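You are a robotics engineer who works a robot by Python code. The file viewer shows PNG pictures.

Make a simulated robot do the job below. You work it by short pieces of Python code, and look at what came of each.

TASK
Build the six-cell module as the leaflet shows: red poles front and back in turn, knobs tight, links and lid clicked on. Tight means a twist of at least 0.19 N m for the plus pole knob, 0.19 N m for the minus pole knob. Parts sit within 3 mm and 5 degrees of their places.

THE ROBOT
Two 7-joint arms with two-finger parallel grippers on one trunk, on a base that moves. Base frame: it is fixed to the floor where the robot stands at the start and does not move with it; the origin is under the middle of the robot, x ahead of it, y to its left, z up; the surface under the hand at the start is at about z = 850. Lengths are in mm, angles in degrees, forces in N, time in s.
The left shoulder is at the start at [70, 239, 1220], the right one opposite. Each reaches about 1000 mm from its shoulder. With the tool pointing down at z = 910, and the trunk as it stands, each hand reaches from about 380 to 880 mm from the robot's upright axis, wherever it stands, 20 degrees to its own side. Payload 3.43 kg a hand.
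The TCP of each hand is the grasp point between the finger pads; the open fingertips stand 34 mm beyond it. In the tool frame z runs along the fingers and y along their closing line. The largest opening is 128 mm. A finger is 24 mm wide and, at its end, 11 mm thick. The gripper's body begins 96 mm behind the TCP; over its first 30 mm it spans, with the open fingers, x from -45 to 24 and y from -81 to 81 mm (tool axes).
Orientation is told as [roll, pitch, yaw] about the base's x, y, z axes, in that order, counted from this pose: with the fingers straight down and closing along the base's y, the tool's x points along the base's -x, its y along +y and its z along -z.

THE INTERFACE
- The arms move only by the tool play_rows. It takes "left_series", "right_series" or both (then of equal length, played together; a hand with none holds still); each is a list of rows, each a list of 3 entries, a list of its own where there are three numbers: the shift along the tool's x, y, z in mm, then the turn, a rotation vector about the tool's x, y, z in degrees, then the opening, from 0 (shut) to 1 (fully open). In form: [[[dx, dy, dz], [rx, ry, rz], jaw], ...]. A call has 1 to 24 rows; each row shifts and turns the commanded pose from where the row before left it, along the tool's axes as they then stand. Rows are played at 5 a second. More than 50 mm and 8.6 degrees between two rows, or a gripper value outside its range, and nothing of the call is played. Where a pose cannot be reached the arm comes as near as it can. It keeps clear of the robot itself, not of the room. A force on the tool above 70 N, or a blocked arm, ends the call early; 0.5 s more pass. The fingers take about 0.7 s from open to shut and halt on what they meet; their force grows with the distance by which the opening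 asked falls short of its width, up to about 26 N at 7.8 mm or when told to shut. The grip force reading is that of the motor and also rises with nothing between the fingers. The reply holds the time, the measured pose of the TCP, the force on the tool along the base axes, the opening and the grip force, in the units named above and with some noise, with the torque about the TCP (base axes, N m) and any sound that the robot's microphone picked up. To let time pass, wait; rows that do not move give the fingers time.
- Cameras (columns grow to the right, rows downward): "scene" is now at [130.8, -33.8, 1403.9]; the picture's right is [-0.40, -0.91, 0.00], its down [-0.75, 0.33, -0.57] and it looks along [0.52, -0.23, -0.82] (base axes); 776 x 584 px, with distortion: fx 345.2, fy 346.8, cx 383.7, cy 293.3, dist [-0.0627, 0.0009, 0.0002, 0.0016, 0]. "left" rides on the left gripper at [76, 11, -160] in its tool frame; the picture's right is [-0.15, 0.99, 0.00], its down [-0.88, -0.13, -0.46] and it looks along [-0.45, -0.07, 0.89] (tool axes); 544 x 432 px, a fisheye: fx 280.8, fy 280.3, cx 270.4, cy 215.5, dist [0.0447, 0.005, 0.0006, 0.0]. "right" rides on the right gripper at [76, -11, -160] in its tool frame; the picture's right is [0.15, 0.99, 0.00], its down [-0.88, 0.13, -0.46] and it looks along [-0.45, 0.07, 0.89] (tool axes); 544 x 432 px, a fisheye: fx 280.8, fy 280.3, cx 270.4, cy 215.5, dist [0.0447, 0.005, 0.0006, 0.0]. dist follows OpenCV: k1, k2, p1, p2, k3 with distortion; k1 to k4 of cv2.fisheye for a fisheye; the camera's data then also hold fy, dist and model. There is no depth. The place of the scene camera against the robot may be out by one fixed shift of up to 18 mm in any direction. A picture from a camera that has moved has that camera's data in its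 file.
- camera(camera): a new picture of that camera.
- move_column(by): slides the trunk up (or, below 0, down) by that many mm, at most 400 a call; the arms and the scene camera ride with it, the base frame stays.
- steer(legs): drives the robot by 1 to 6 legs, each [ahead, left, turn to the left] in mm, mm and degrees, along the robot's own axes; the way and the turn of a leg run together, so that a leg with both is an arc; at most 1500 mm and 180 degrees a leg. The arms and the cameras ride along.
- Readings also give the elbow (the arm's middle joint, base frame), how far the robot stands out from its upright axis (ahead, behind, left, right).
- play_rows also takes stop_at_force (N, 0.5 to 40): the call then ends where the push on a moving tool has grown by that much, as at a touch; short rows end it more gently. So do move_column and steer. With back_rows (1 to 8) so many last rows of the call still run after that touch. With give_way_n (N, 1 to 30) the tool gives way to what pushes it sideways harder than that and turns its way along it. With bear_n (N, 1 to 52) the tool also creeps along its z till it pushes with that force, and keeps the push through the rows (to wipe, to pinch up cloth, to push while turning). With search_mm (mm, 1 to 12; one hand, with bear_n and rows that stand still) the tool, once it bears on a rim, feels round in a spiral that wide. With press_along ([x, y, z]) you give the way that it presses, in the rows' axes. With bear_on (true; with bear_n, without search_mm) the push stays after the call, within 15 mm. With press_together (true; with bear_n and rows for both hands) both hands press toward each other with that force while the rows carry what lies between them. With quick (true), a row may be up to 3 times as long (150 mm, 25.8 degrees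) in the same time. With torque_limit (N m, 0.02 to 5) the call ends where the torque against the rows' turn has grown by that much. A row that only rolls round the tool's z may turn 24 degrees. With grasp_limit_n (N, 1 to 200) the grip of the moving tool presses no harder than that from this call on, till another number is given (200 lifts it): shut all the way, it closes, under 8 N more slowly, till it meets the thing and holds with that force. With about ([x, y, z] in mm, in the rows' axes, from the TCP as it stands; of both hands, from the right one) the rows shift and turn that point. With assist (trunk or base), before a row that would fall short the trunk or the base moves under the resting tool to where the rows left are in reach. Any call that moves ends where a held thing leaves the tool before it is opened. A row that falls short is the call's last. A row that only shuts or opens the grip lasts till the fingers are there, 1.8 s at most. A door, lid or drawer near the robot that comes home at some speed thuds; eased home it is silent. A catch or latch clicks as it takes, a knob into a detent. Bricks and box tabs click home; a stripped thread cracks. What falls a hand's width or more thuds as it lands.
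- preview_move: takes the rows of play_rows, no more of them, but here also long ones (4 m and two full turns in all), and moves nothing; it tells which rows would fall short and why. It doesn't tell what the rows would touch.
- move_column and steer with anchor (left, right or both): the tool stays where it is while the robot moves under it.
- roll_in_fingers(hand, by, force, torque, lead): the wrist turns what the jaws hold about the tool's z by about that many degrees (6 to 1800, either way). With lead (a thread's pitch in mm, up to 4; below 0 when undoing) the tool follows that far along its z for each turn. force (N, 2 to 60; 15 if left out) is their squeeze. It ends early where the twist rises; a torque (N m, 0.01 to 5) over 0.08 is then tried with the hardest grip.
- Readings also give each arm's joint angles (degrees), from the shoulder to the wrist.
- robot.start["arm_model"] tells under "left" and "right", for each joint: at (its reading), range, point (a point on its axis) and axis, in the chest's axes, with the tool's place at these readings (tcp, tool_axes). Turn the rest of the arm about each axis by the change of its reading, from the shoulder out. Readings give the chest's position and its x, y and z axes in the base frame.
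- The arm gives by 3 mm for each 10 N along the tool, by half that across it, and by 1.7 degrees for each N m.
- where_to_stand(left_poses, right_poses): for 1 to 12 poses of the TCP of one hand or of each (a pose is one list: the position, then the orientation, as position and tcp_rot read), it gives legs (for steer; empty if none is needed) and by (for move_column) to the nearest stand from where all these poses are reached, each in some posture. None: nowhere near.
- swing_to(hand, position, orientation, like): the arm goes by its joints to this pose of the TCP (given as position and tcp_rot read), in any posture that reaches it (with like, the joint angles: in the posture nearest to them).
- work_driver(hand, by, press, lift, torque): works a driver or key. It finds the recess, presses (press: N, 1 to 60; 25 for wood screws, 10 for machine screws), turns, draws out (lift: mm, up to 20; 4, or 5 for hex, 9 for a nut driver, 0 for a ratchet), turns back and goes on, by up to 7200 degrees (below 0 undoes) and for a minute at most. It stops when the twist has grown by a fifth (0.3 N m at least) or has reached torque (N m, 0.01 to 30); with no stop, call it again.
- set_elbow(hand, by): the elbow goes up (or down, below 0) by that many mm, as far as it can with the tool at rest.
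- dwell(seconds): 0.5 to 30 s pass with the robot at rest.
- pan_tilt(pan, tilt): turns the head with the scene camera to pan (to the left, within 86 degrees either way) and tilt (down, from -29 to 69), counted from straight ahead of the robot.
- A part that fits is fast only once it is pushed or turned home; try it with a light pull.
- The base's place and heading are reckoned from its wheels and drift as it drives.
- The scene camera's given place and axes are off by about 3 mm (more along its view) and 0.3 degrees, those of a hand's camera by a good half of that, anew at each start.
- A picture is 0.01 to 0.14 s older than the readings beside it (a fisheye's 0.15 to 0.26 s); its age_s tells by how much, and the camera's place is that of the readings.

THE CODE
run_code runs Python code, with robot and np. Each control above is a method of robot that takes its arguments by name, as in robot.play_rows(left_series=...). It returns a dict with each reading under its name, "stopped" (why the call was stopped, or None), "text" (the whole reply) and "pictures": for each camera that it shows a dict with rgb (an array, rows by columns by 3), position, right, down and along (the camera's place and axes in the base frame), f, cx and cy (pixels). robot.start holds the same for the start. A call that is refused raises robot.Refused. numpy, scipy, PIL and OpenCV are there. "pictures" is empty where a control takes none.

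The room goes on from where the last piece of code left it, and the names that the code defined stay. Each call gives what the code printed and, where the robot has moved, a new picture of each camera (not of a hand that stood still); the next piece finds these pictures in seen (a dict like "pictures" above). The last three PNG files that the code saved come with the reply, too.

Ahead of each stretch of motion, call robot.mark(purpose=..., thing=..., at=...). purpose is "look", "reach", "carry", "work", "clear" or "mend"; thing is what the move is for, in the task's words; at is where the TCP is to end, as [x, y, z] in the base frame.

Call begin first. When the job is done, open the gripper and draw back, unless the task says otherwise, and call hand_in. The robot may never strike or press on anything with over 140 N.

Request:
begin()

```text
The code runs in /workdir/runs/start0.
time: 0.0
left_position: [642.9, 216.6, 1167.0]
left_tcp_rot: [0.0, 0.1, 0.0]
left_wrist_force: [-0.2, 0.6, -0.2]
left_moment: [0.02, 0.0, -0.02]
left_width: 127.8
left_grip_force: 0.0
left_joint angles: [107.8, 35.9, -89.6, 88.3, 104.2, -101.1, 53.8]
left_elbow: [419.9, 465.8, 1332.0]
right_position: [438.4, -283.9, 1203.3]
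right_tcp_rot: [0.0, 0.1, 0.0]
right_wrist_force: [0.5, -0.1, 0.3]
right_moment: [0.0, 0.02, -0.02]
right_width: 127.7
right_grip_force: 0.1
right_joint angles: [100.5, 53.8, -62.8, 123.5, -63.3, 115.1, -102.7]
right_elbow: [338.5, -567.8, 1285.1]
trunk travel left (down, up): [-700.0, 240.0]
robot x, y, heading: [-3.1, 2.1, -0.0]
stands out: [698.0, 299.0, 537.0, 648.0]
chest position: [4.5, -0.5, 1220.4]
chest axes: [[1.0, 0.0, -0.0041], [0.0, 1.0, 0.0004], [0.0041, -0.0004, 1.0]]
head pan, tilt: [-23.8, 55.3]
at 0 s; pictures: scene, right, left
```

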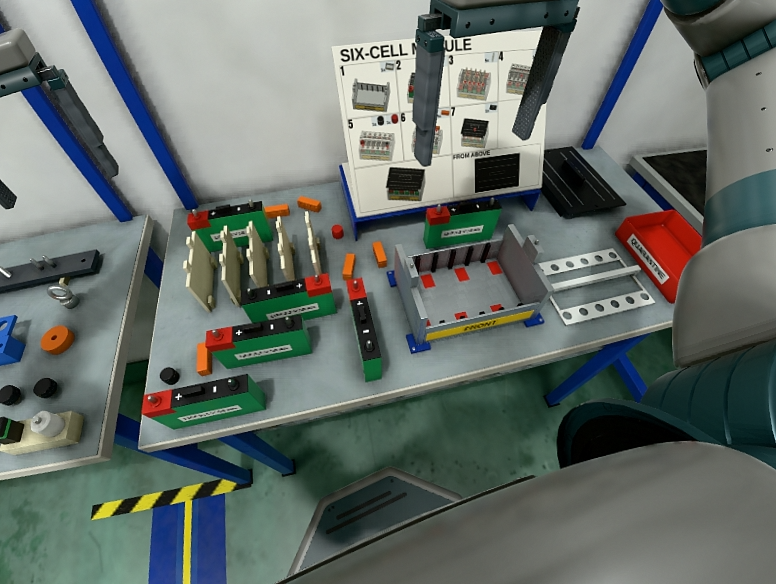

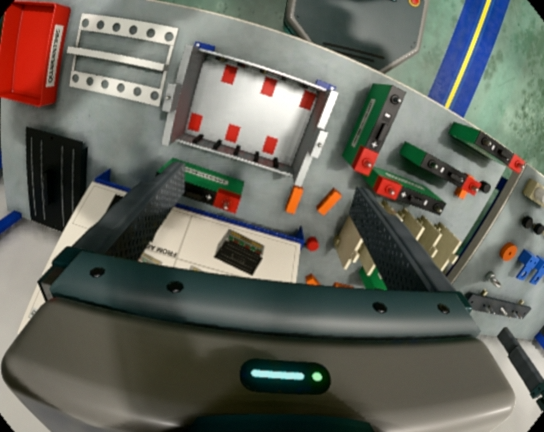

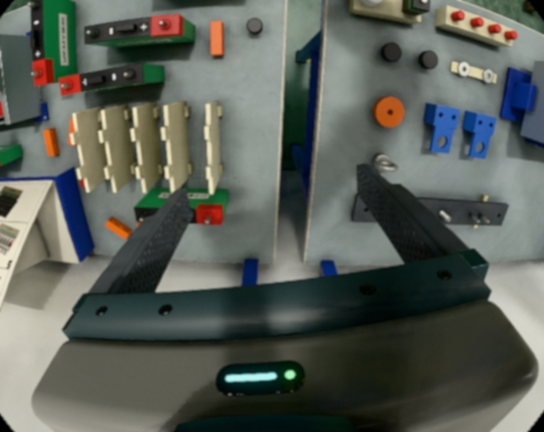

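```python
import numpy as np, cv2
from PIL import Image
print(robot.start.keys())
for k,v in robot.start['pictures'].items():
    print(k,{a:(b if a!='rgb' else b.shape) for a,b in v.items()})
print(robot.start['arm_model'])
def save(name,img,box=None,s=1):
    if box is not None:
        x0,y0,x1,y1=box; img=img[y0:y1,x0:x1]
    img=cv2.resize(np.ascontiguousarray(img),None,fx=s,fy=s,interpolation=cv2.INTER_CUBIC)
    Image.fromarray(img).save(name)
P0=robot.start['pictures']
save('a.png',P0['scene']['rgb'],(320,20,570,240),5)
save('b.png',P0['scene']['rgb'],(130,180,420,450),4)
save('c.png',P0['scene']['rgb'],(380,130,720,380),4)
print([m for m in dir(robot) if not m.startswith('_')])
```

```text
dict_keys(['stopped', 'text', 'time', 'left_position', 'left_tcp_rot', 'left_wrist_force', 'left_moment', 'left_width', 'left_grip_force', 'left_joint angles', 'left_elbow', 'right_position', 'right_tcp_rot', 'right_wrist_force', 'right_moment', 'right_width', 'right_grip_force', 'right_joint angles', 'right_elbow', 'trunk travel left (down, up)', 'robot x, y, heading', 'stands out', 'chest position', 'chest axes', 'head pan, tilt', 'pictures', 'arm_model'])
scene {'position': array([ 130.8,  -33.8, 1403.9]), 'right': array([-0.404 , -0.9148,  0.0013]), 'down': array([-0.7541,  0.3323, -0.5666]), 'along': array([ 0.5178, -0.2298, -0.824 ]), 'f': 345.2, 'cx': 383.7, 'cy': 293.3, 'fy': 346.8, 'dist': array([-0.0627,  0.0009,  0.0002,  0.0016,  0.    ]), 'model': 'radial', 'age_s': 0.036, 'rgb': (584, 776, 3)}
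right {'position': array([ 363.1, -296.2, 1362.4]), 'right': array([-1.461e-01,  9.893e-01,  6.000e-04]), 'down': array([0.8804, 0.1298, 0.456 ]), 'along': array([ 0.451 ,  0.0671, -0.89  ]), 'f': 280.8, 'cx': 270.4, 'cy': 215.5, 'fy': 280.3, 'dist': array([0.0447, 0.005 , 0.0006, 0.    ]), 'model': 'fisheye', 'age_s': 0.177, 'rgb': (432, 544, 3)}
left {'position': array([ 567.7,  226.2, 1326.9]), 'right': array([ 1.458e-01,  9.893e-01, -5.000e-04]), 'down': array([ 0.8808, -0.1295,  0.4553]), 'along': array([ 0.4504, -0.0668, -0.8903]), 'f': 280.8, 'cx': 270.4, 'cy': 215.5, 'fy': 280.3, 'dist': array([0.0447, 0.005 , 0.0006, 0.    ]), 'model': 'fisheye', 'age_s': 0.207, 'rgb': (432, 544, 3)}
{'left': {'at': [107.85, 35.91, -89.56, 88.31, 104.18, -101.11, 53.85], 'range': [[-66.0, 170.0], [-23.0, 147.0], [-147.0, 147.0], [2.0, 144.0], [-164.0, 164.0], [-115.0, 115.0], [-172.0, 172.0]], 'point': [[65.1, 163.8, 0.6], [65.1, 239.9, 0.5], [164.0, 315.3, 32.8], [413.0, 464.8, 114.3], [499.8, 399.4, 143.5], [632.0, 218.1, 188.6], [632.4, 218.0, 133.6]], 'axis': [[0.0, -1.0, 0.0004], [-0.3103, 0.0004, 0.9506], [-0.77, -0.5866, -0.2511], [0.3146, -0.0067, -0.9492], [-0.5776, 0.7922, -0.197], [-0.8074, -0.59, -0.0055], [-0.007, 0.0003, 1.0]], 'slides': [False, False, False, False, False, False, False], 'tcp': [633.7, 218.0, -47.4], 'tool_axes': [[-1.0, -0.0001, -0.007], [-0.0001, 1.0, -0.0003], [0.007, -0.0003, -1.0]]}, 'right': {'at': [100.46, 53.81, -62.76, 123.49, -63.28, 115.1, -102.75], 'range': [[-66.0, 170.0], [-23.0, 147.0], [-147.0, 147.0], [2.0, 144.0], [-164.0, 164.0], [-115.0, 115.0], [-172.0, 172.0]], 'point': [[65.0, -162.8, 0.7], [65.0, -238.9, 0.7], [139.6, -342.7, 14.8], [333.9, -567.5, 66.8], [382.1, -484.9, 126.1], [427.1, -282.7, 223.5], [427.5, -282.7, 168.5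]], 'axis': [[0.0, -1.0, 0.0004], [0.1855, -0.0004, -0.9826], [0.5803, -0.807, 0.1099], [-0.5279, -0.27, 0.8052], [0.197, 0.8834, 0.4253], [-0.9753, 0.2208, -0.007], [0.0071, -0.0004, -1.0]], 'slides': [False, False, False, False, False, False, False], 'tcp': [428.8, -282.8, -12.5], 'tool_axes': [[-1.0, 0.0002, -0.0071], [0.0002, 1.0, -0.0004], [0.0071, -0.0004, -1.0]]}}
['Refused', 'start']
at 0 s; pictures: a.png, b.png, c.png
```

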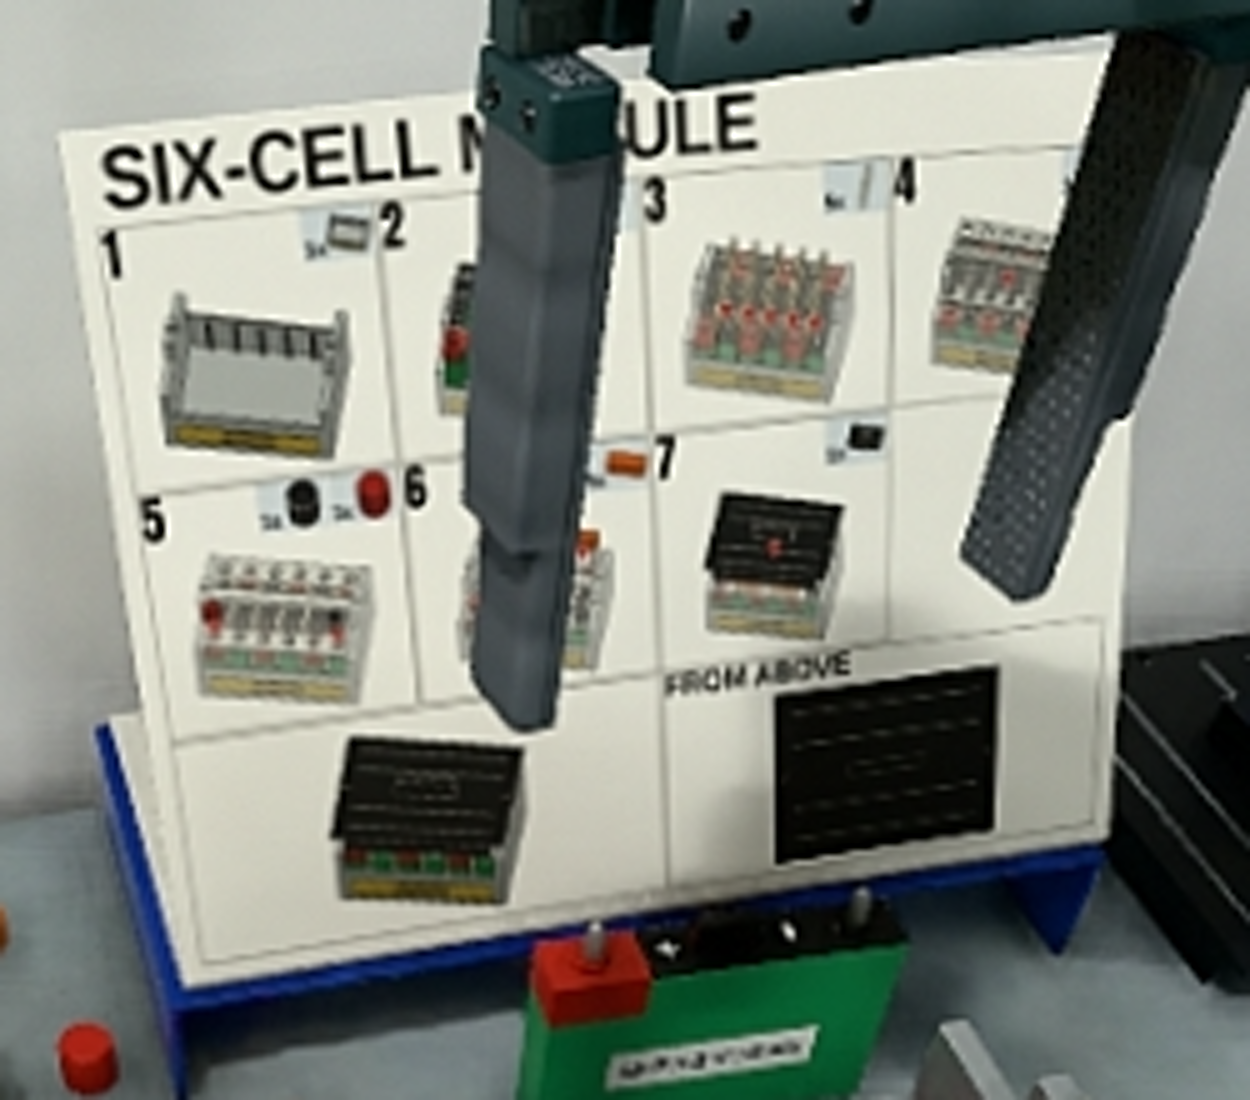

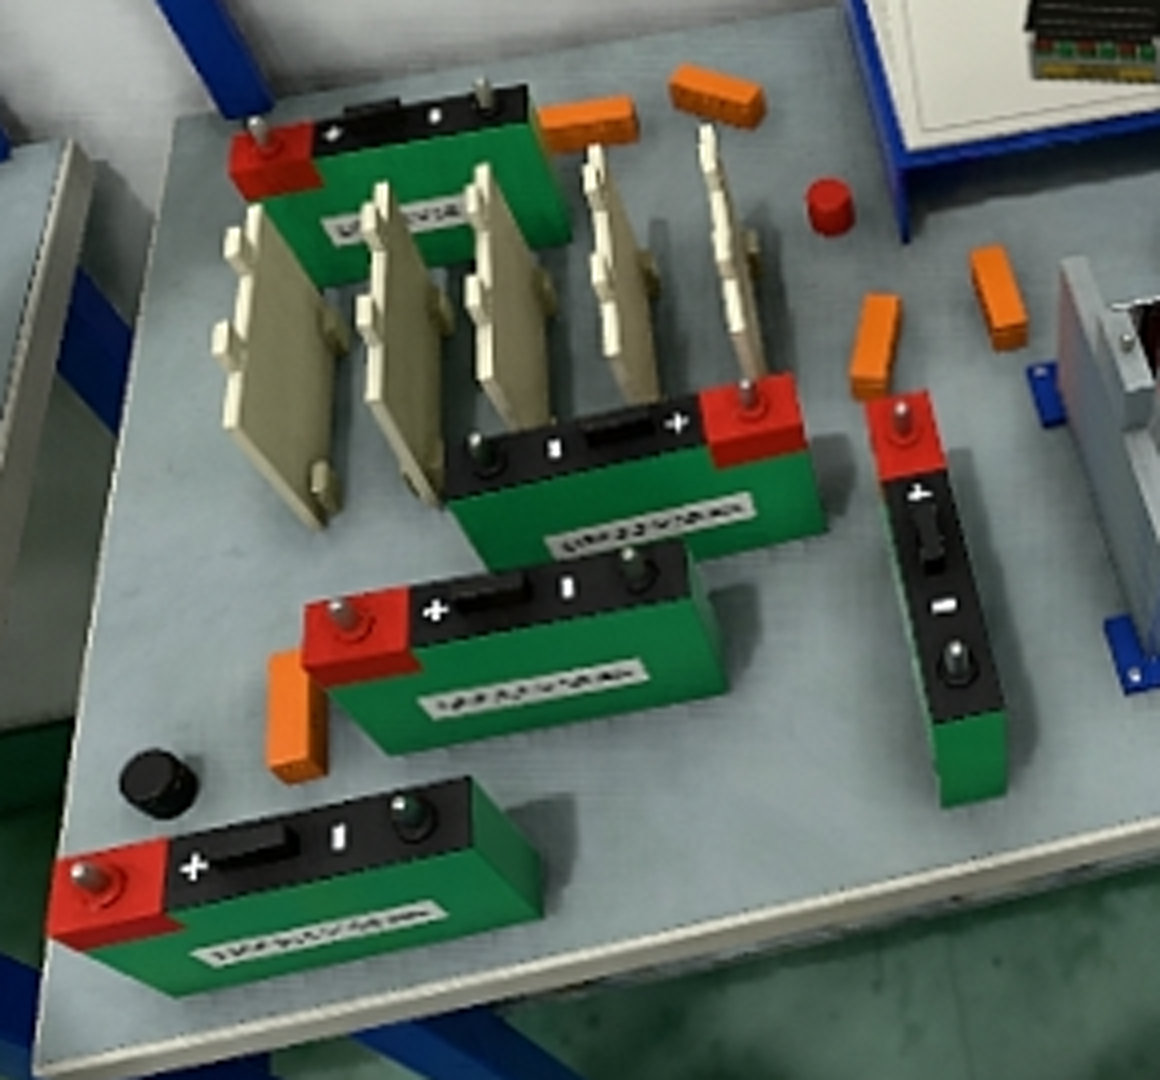

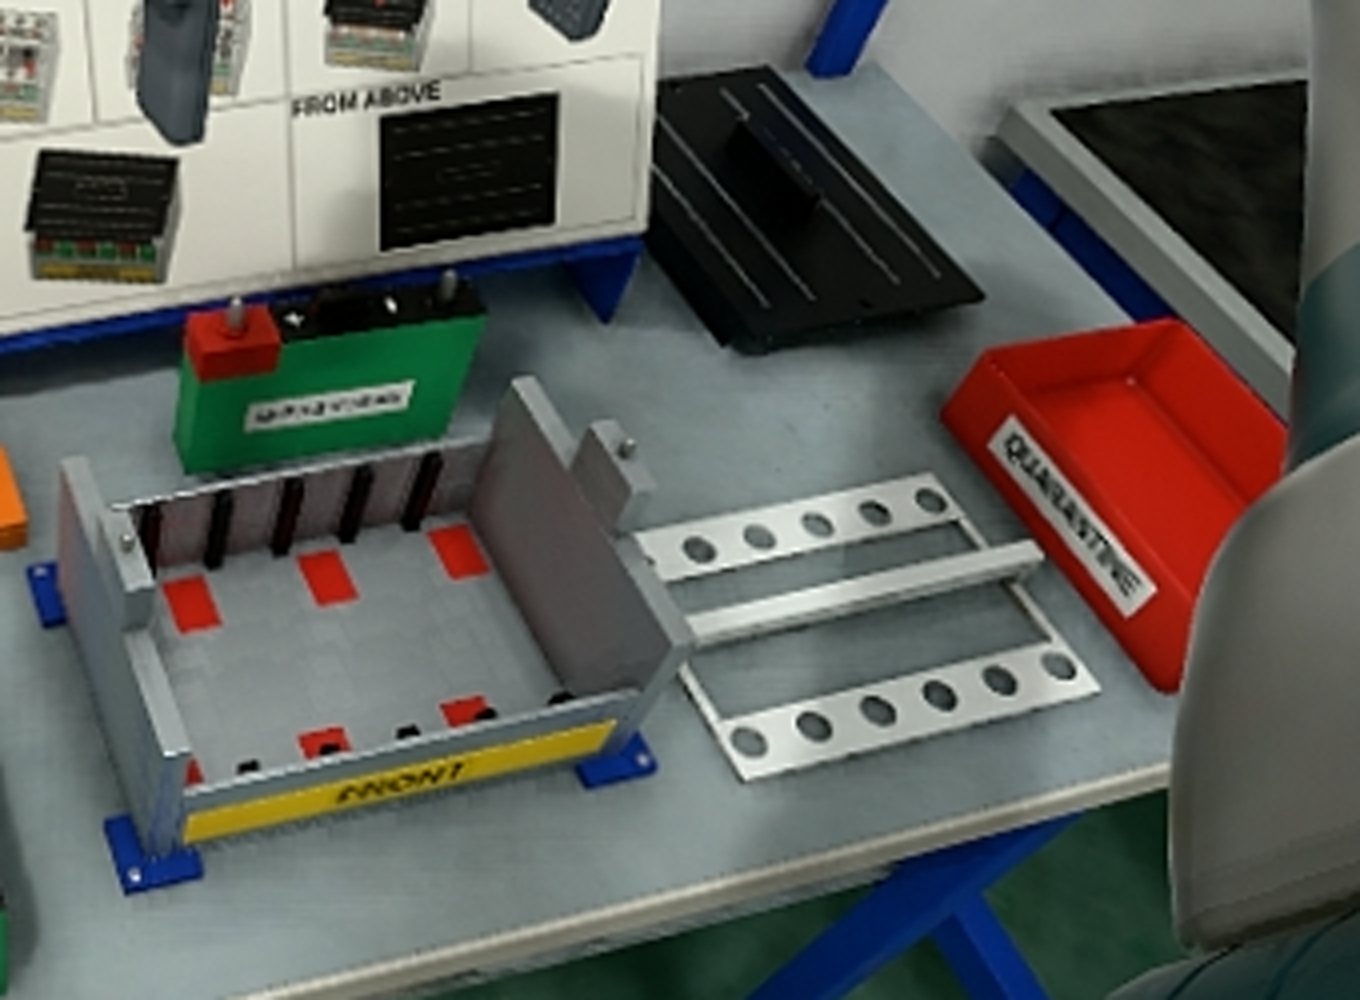

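```python
from scipy.spatial.transform import Rotation as Rot
from scipy.optimize import least_squares
def camR(c): 
    M=np.array([c['right'],c['down'],c['along']],float)
    U,S,Vt=np.linalg.svd(M); return U@Vt
def proj(c,P):
    P=np.asarray(P,float); sh=P.shape[:-1]; P=P.reshape(-1,3)
    q=(P-np.array(c['position']))@camR(c).T
    d=c['dist']
    if c['model']=='fisheye':
        r=np.hypot(q[:,0],q[:,1]); th=np.arctan2(r,q[:,2])
        td=th*(1+d[0]*th**2+d[1]*th**4+d[2]*th**6+d[3]*th**8)
        s=td/np.maximum(r,1e-9); x=q[:,0]*s; y=q[:,1]*s
    else:
        a=q[:,0]/q[:,2]; b=q[:,1]/q[:,2]; r2=a*a+b*b
        k=1+d[0]*r2+d[1]*r2**2+d[4]*r2**3
        x=a*k+2*d[2]*a*b+d[3]*(r2+2*a*a); y=b*k+d[2]*(r2+2*b*b)+2*d[3]*a*b
    return np.stack([c['f']*x+c['cx'],c['fy']*y+c['cy']],-1).reshape(sh+(2,))
def ray(c,uv):
    uv=np.asarray(uv,float).reshape(-1,2)
    K=np.array([[c['f'],0,c['cx']],[0,c['fy'],c['cy']],[0,0,1]])
    d=np.array(c['dist'],float)
    if c['model']=='fisheye':
        x=(uv[:,0]-c['cx'])/c['f']; y=(uv[:,1]-c['cy'])/c['fy']; td=np.hypot(x,y); th=td.copy()
        for _ in range(20): th=td/(1+d[0]*th**2+d[1]*th**4+d[2]*th**6+d[3]*th**8)
        s=np.sin(th)/np.maximum(td,1e-9); q=np.stack([x*s,y*s,np.cos(th)],-1)
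    else:
        n=cv2.undistortPointsIter(uv.reshape(-1,1,2),K,d,None,None,(3,50,1e-9)).reshape(-1,2)
        q=np.c_[n,np.ones(len(n))]; q/=np.linalg.norm(q,axis=1)[:,None]
    return q@camR(c)
def onz(c,uv,z):
    r=ray(c,uv); p=np.array(c['position']); t=(z-p[2])/r[:,2]; o=p+r*t[:,None]
    return o[0] if np.ndim(uv)==1 else o
def tri(obs):
    A=np.zeros((3,3)); b=np.zeros(3)
    for c,uv in obs:
        r=ray(c,uv)[0]; M=np.eye(3)-np.outer(r,r); A+=M; b+=M@np.array(c['position'])
    p=np.linalg.solve(A,b)
    return p,[np.round(proj(c,p)-np.array(uv),1) for c,uv in obs]
def top(c,z,xr,yr,s=2,grid=50,name=None):
    # picture: up = +x, left = +y
    xs=np.arange(xr[1],xr[0],-1/s); ys=np.arange(yr[1],yr[0],-1/s)
    X,Y=np.meshgrid(xs,ys,indexing='ij')
    uv=proj(c,np.stack([X,Y,np.full_like(X,z)],-1)).astype(np.float32)
    im=cv2.remap(c['rgb'],uv[...,0],uv[...,1],cv2.INTER_CUBIC)
    if grid:
        ov=im.copy()
        for x in range(int(np.ceil(xr[0]/grid))*grid,int(xr[1]),grid):
            r=int(round((xr[1]-x)*s)); cv2.line(ov,(0,r),(im.shape[1],r),(0,255,255),1); cv2.putText(im,str(x),(2,r-2),0,0.45,(255,0,255),1);cv2.putText(ov,str(x),(2,r-2),0,0.45,(255,0,255),1)
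        for y in range(int(np.ceil(yr[0]/grid))*grid,int(yr[1]),grid):
            r=int(round((yr[1]-y)*s)); cv2.line(ov,(r,0),(r,im.shape[0]),(0,255,255),1); cv2.putText(im,str(y),(r+2,12),0,0.45,(255,0,255),1);cv2.putText(ov,str(y),(r+2,12),0,0.45,(255,0,255),1)
        im=cv2.addWeighted(im,0.7,ov,0.3,0)
    if name: Image.fromarray(im).save(name)
    return im
def snap(cam,n=4):
    ims=[];c=None
    for i in range(n):
        c=robot.camera(camera=cam)['pictures'][cam]; ims.append(c['rgb'].astype(np.float32))
    c=dict(c); c['rgb']=np.clip(np.mean(ims,0)+.5,0,255).astype(np.uint8); return c
S0=snap('scene',6); R0=snap('right',6); L0=snap('left',6)
print(S0['position'],R0['position'],L0['position'])
top(S0,850,(250,800),(-750,300),1.5,name='a.png')
top(R0,850,(250,800),(-750,300),1.5,name='b.png')
top(L0,850,(250,800),(-250,350),2,name='c.png')
```

```text
[ 130.8  -33.8 1403.9] [ 363.1 -296.2 1362.4] [ 567.7  226.2 1326.9]
at 0 s; pictures: a.png, b.png, c.png
```

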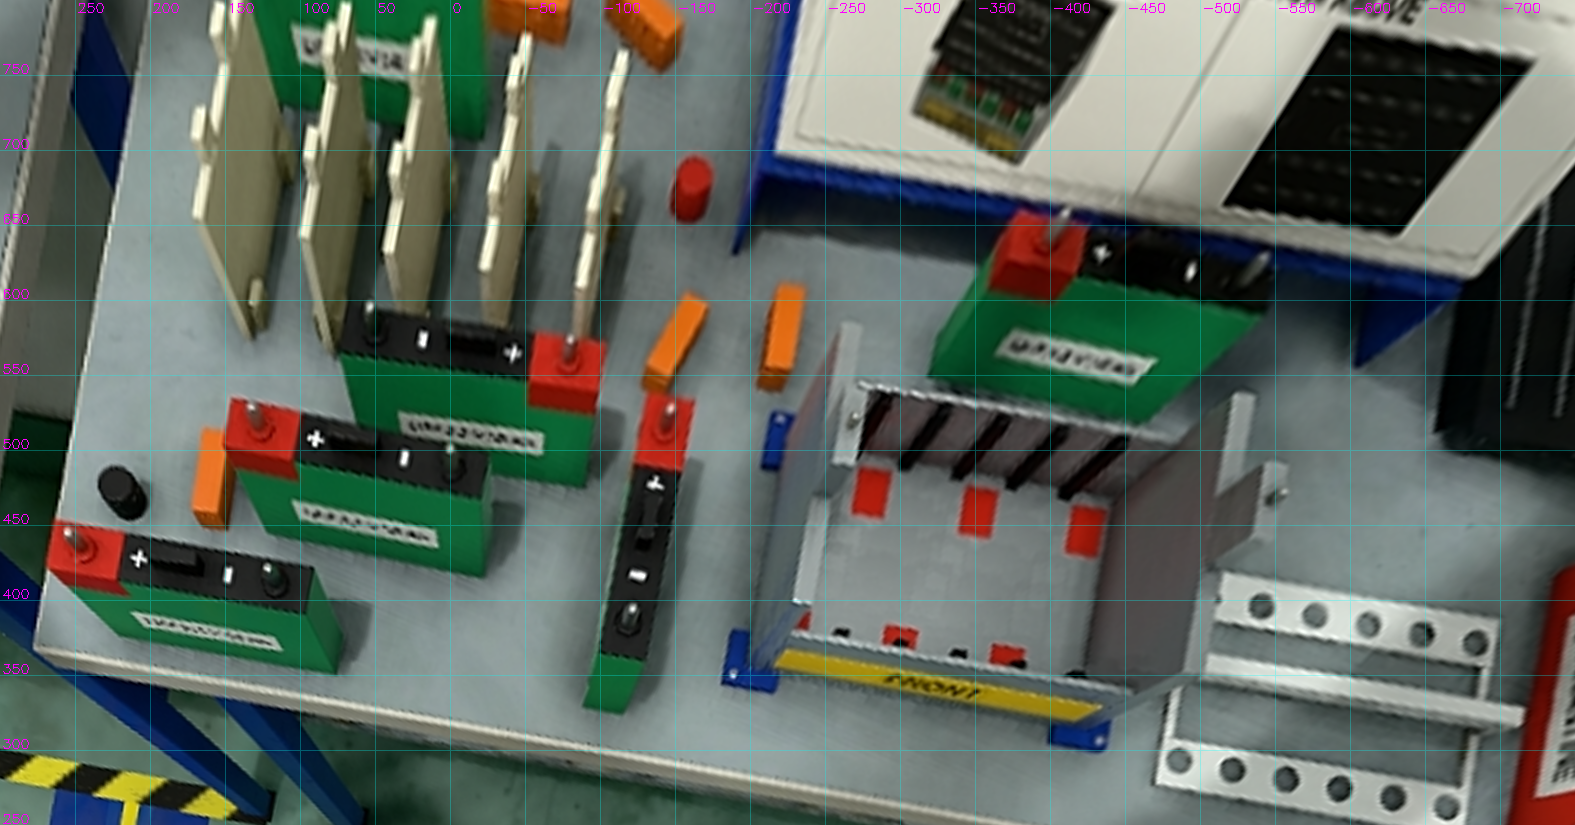

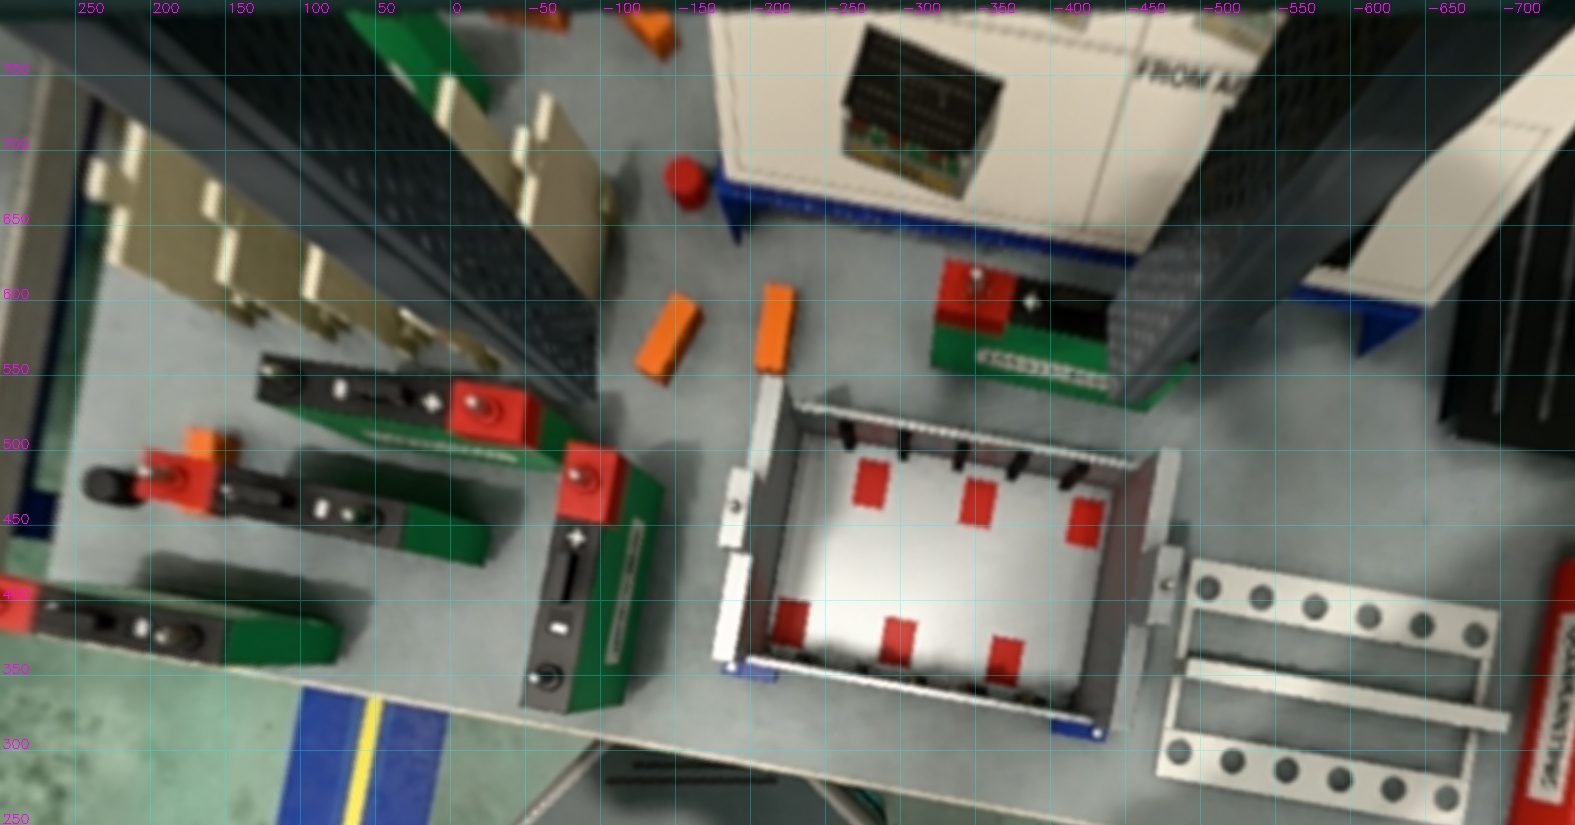

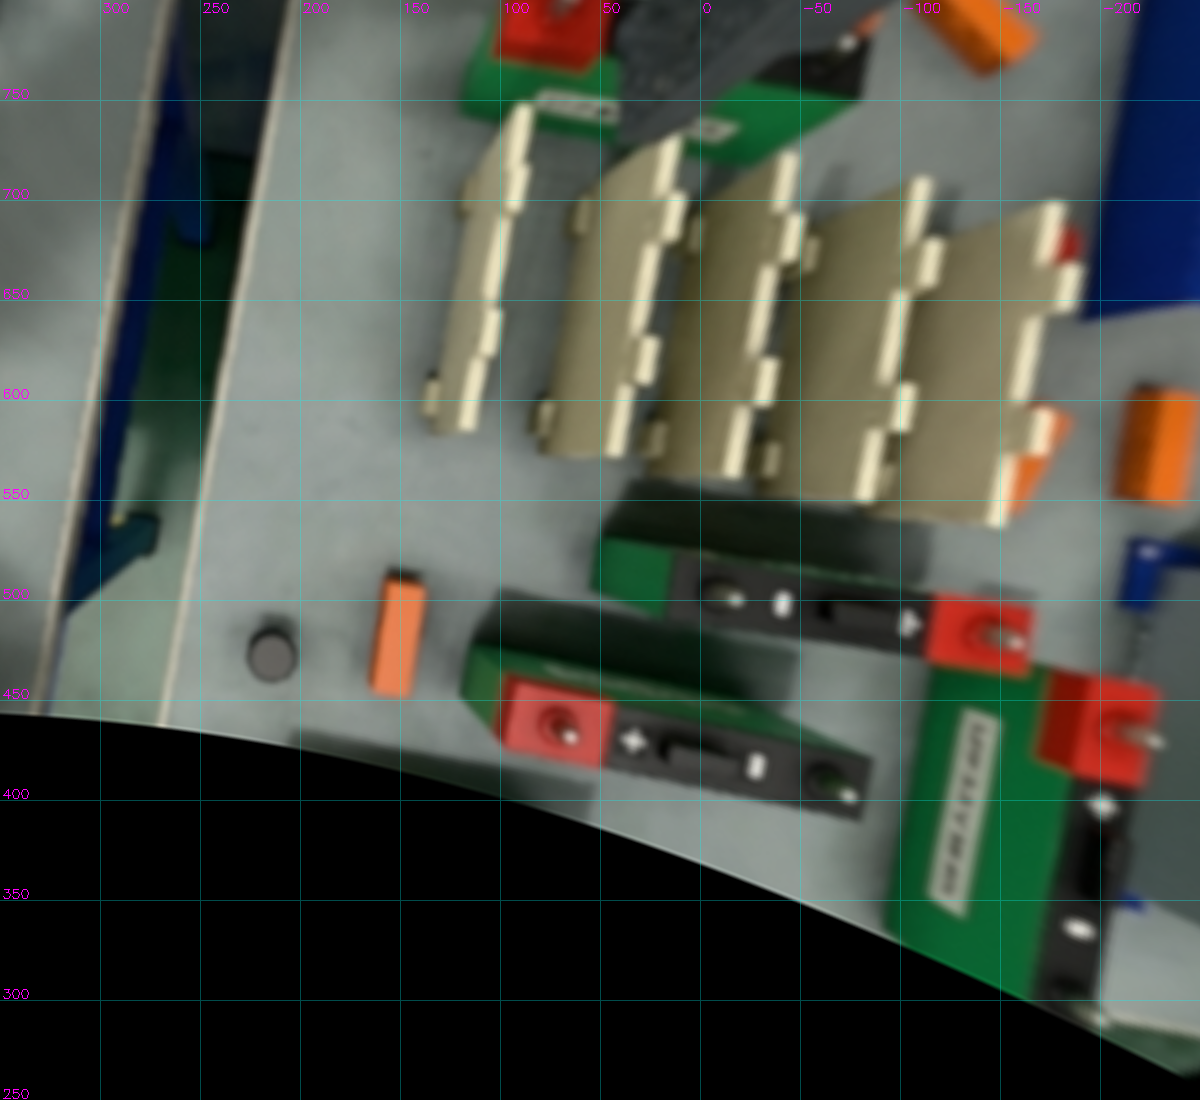

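```python
def crop(c,box,s,name=None,pts=None,step=10,gamma=1.0,lines=None):
    img=c['rgb'] if isinstance(c,dict) else c
    x0,y0,x1,y1=box
    M=np.array([[1/s,0,x0],[0,1/s,y0]],float)
    im=cv2.warpAffine(img,M,(int((x1-x0)*s),int((y1-y0)*s)),flags=cv2.INTER_CUBIC|cv2.WARP_INVERSE_MAP)
    if gamma!=1: im=(255*(im/255.)**gamma).astype(np.uint8)
    for x in range(int(np.ceil(x0/step))*step,int(x1),step):
        X=int(round((x-x0)*s)); cv2.line(im,(X,0),(X,8),(255,0,255),1); cv2.putText(im,str(x),(X-12,20),0,0.38,(255,0,255),1)
    for y in range(int(np.ceil(y0/step))*step,int(y1),step):
        Y=int(round((y-y0)*s)); cv2.line(im,(0,Y),(8,Y),(255,0,255),1); cv2.putText(im,str(y),(10,Y+4),0,0.38,(255,0,255),1)
    if lines is not None:
        for L in lines:
            L=np.asarray(L,float); t=np.linspace(0,1,12)[:,None]
            for a,b in zip(L[:-1],L[1:]):
                uv=(proj(c,a+(b-a)*t)-[x0,y0])*s
                cv2.polylines(im,[np.round(uv*8).astype(np.int32)],False,(0,255,255),1,cv2.LINE_AA,3)
    if pts is not None:
        pts=np.asarray(pts,float)
        uv=proj(c,pts) if pts.shape[-1]==3 else pts
        for u in uv.reshape(-1,2):
            cv2.drawMarker(im,(int(round((u[0]-x0)*s)),int(round((u[1]-y0)*s))),(0,255,255),cv2.MARKER_CROSS,9,1)
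    if name: Image.fromarray(im).save(name)
    return im
crop(S0,(380,190,570,365),7,'a.png',gamma=.8)
crop(R0,(150,25,350,225),7,'b.png',gamma=.8)
crop(R0,(330,70,544,290),6,'c.png',gamma=.8);
```

```text
at 0 s; pictures: a.png, b.png, c.png
```

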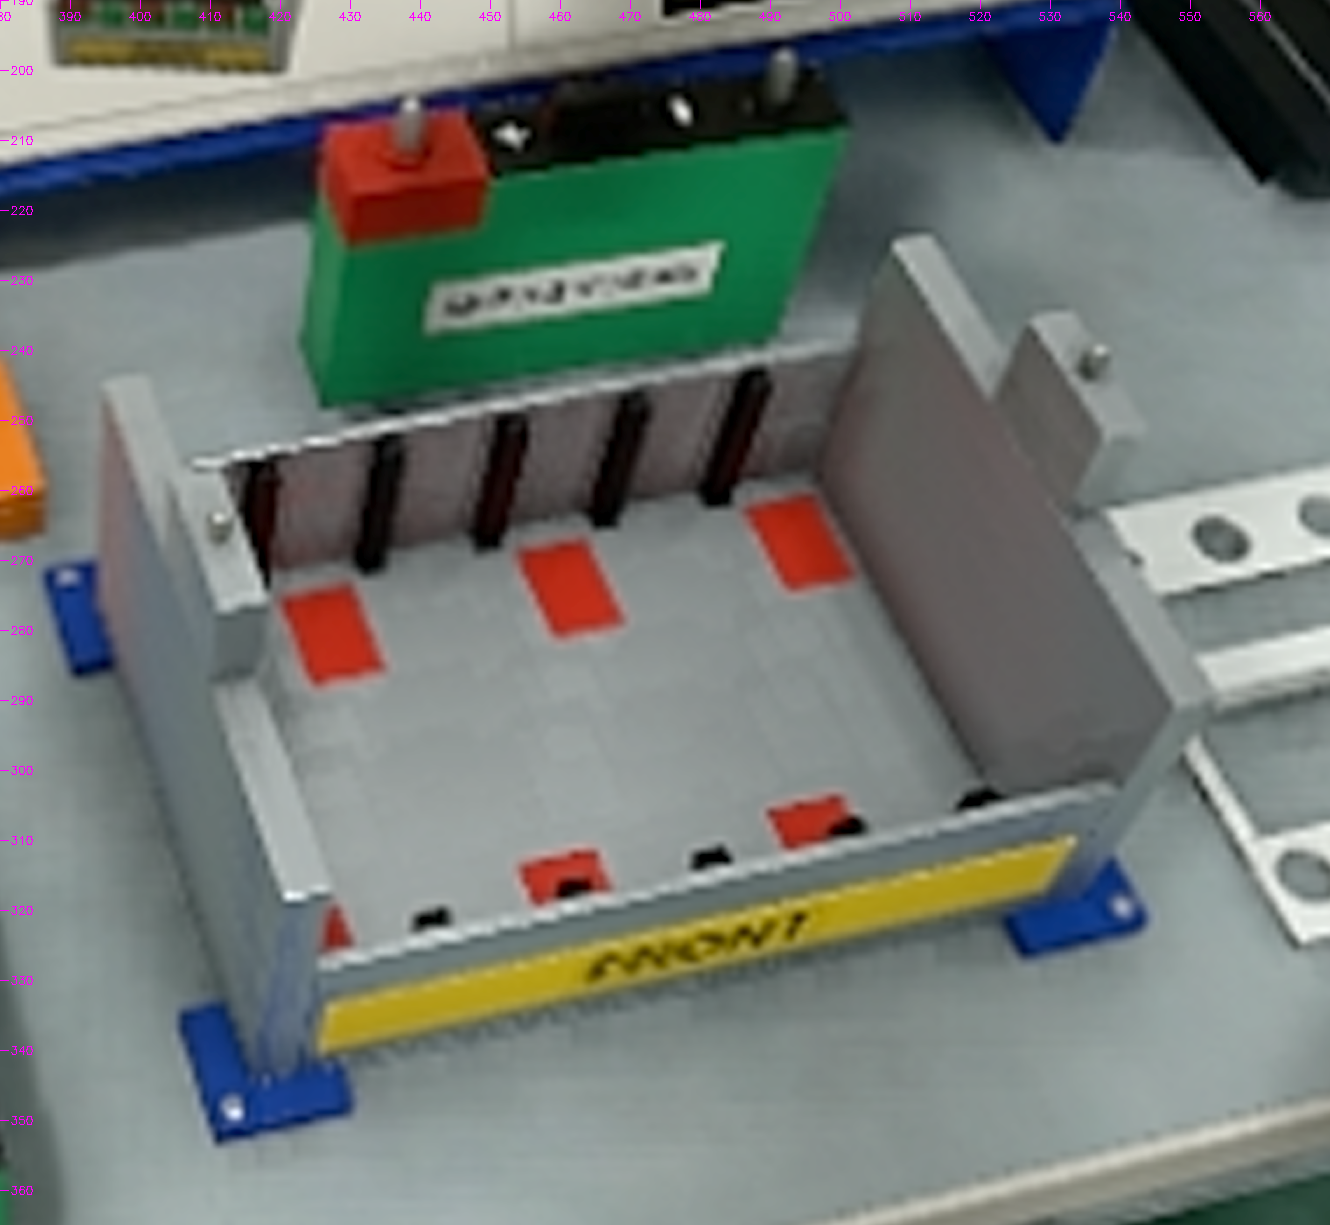

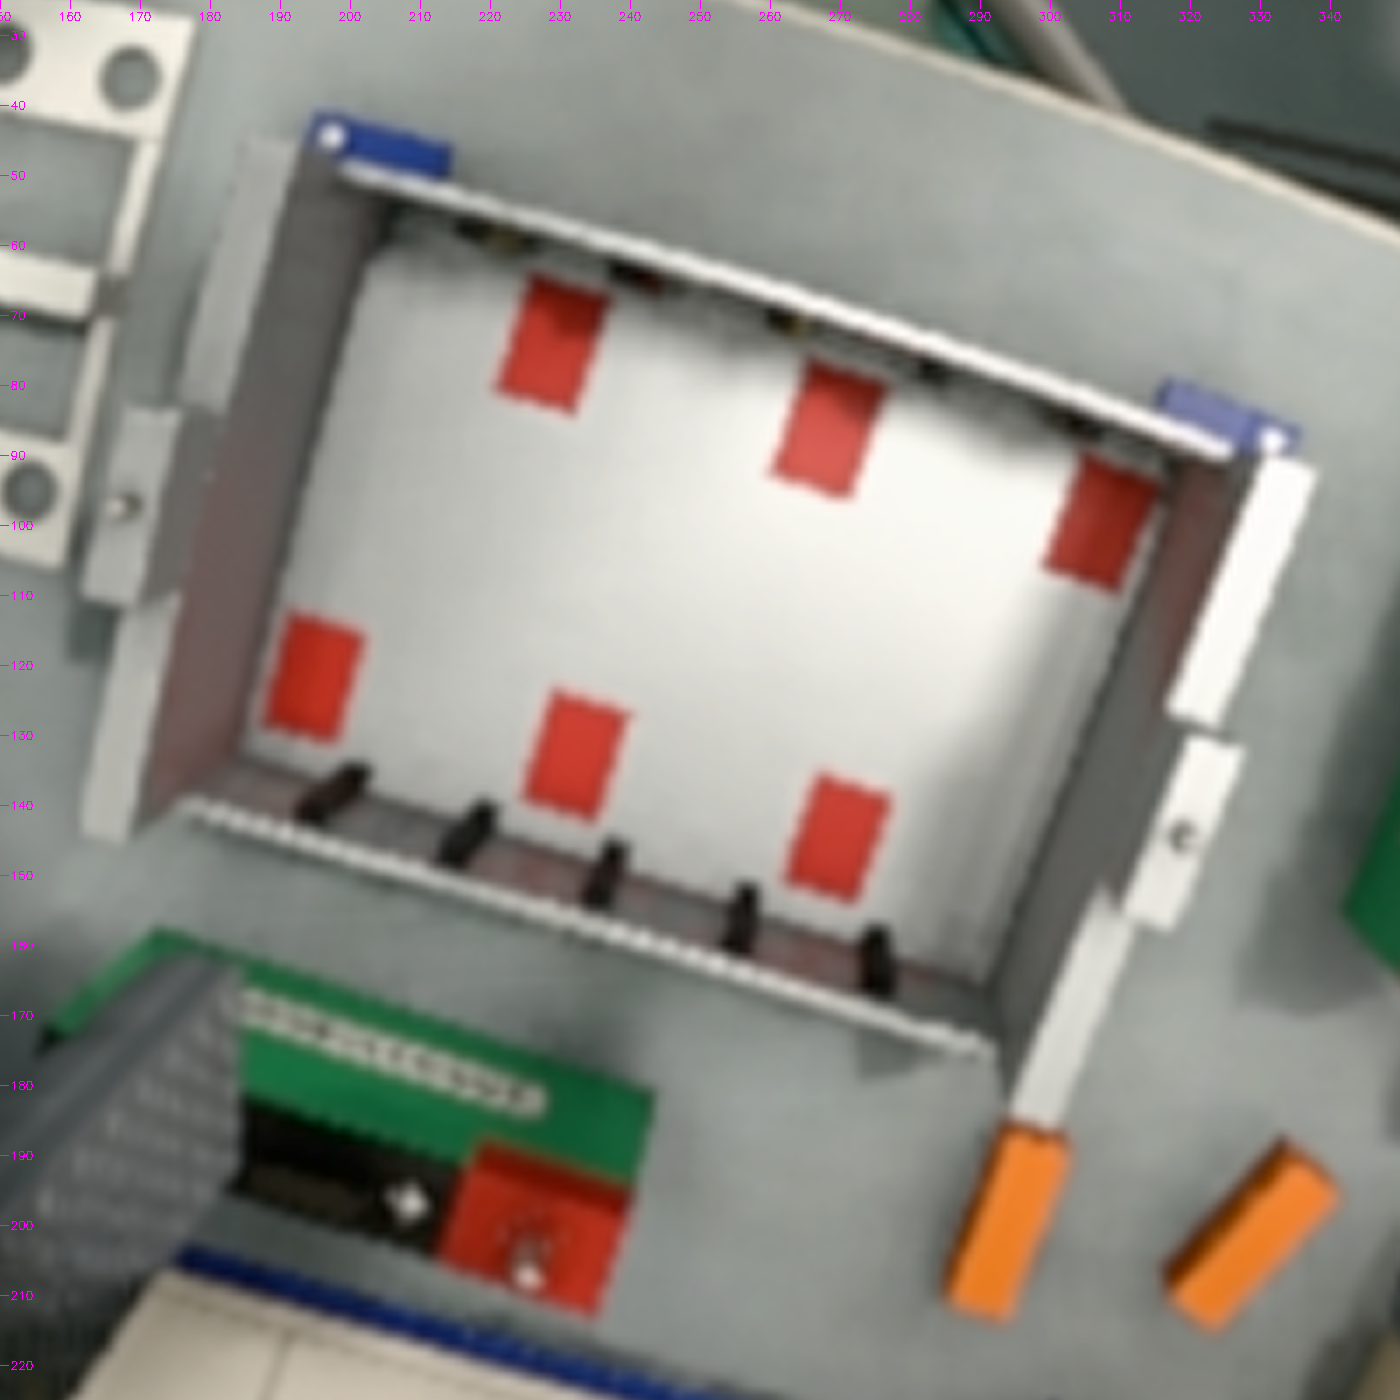

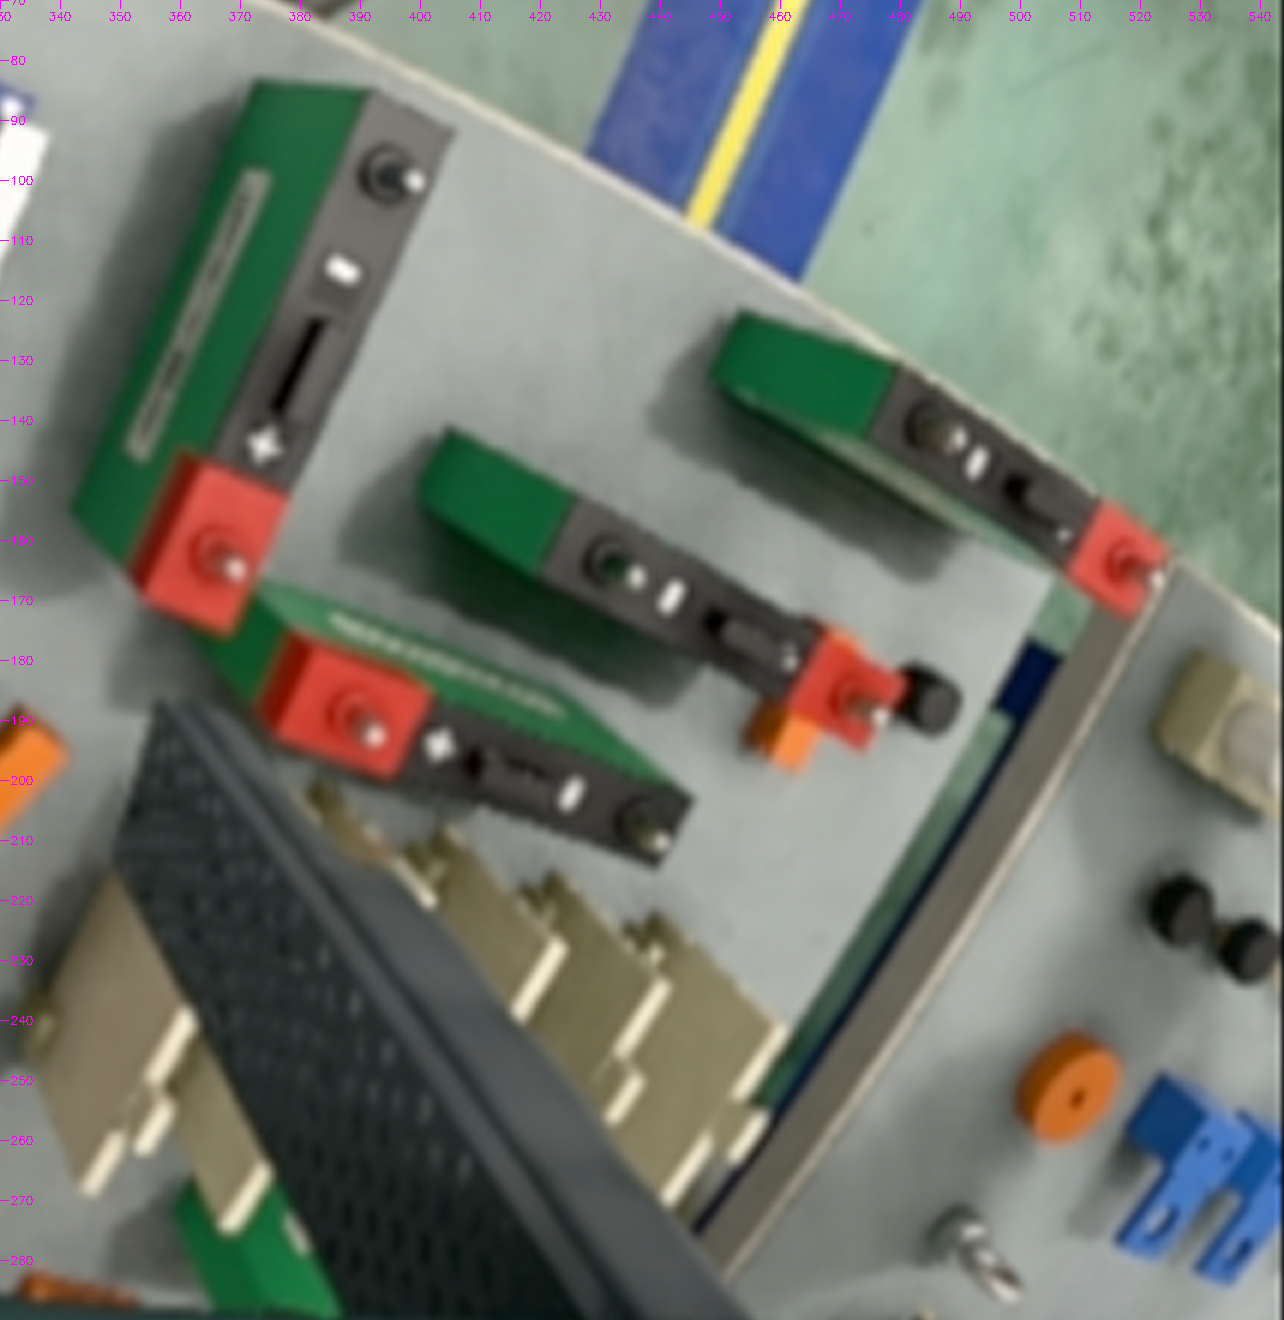

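```python
crop(S0,(135,265,395,435),6,'a.png',gamma=.8)
crop(L0,(0,0,280,250),5.5,'b.png',gamma=.8)
crop(S0,(175,185,395,320),7,'c.png',gamma=.8);
```

```text
at 0 s; pictures: a.png, b.png, c.png
```

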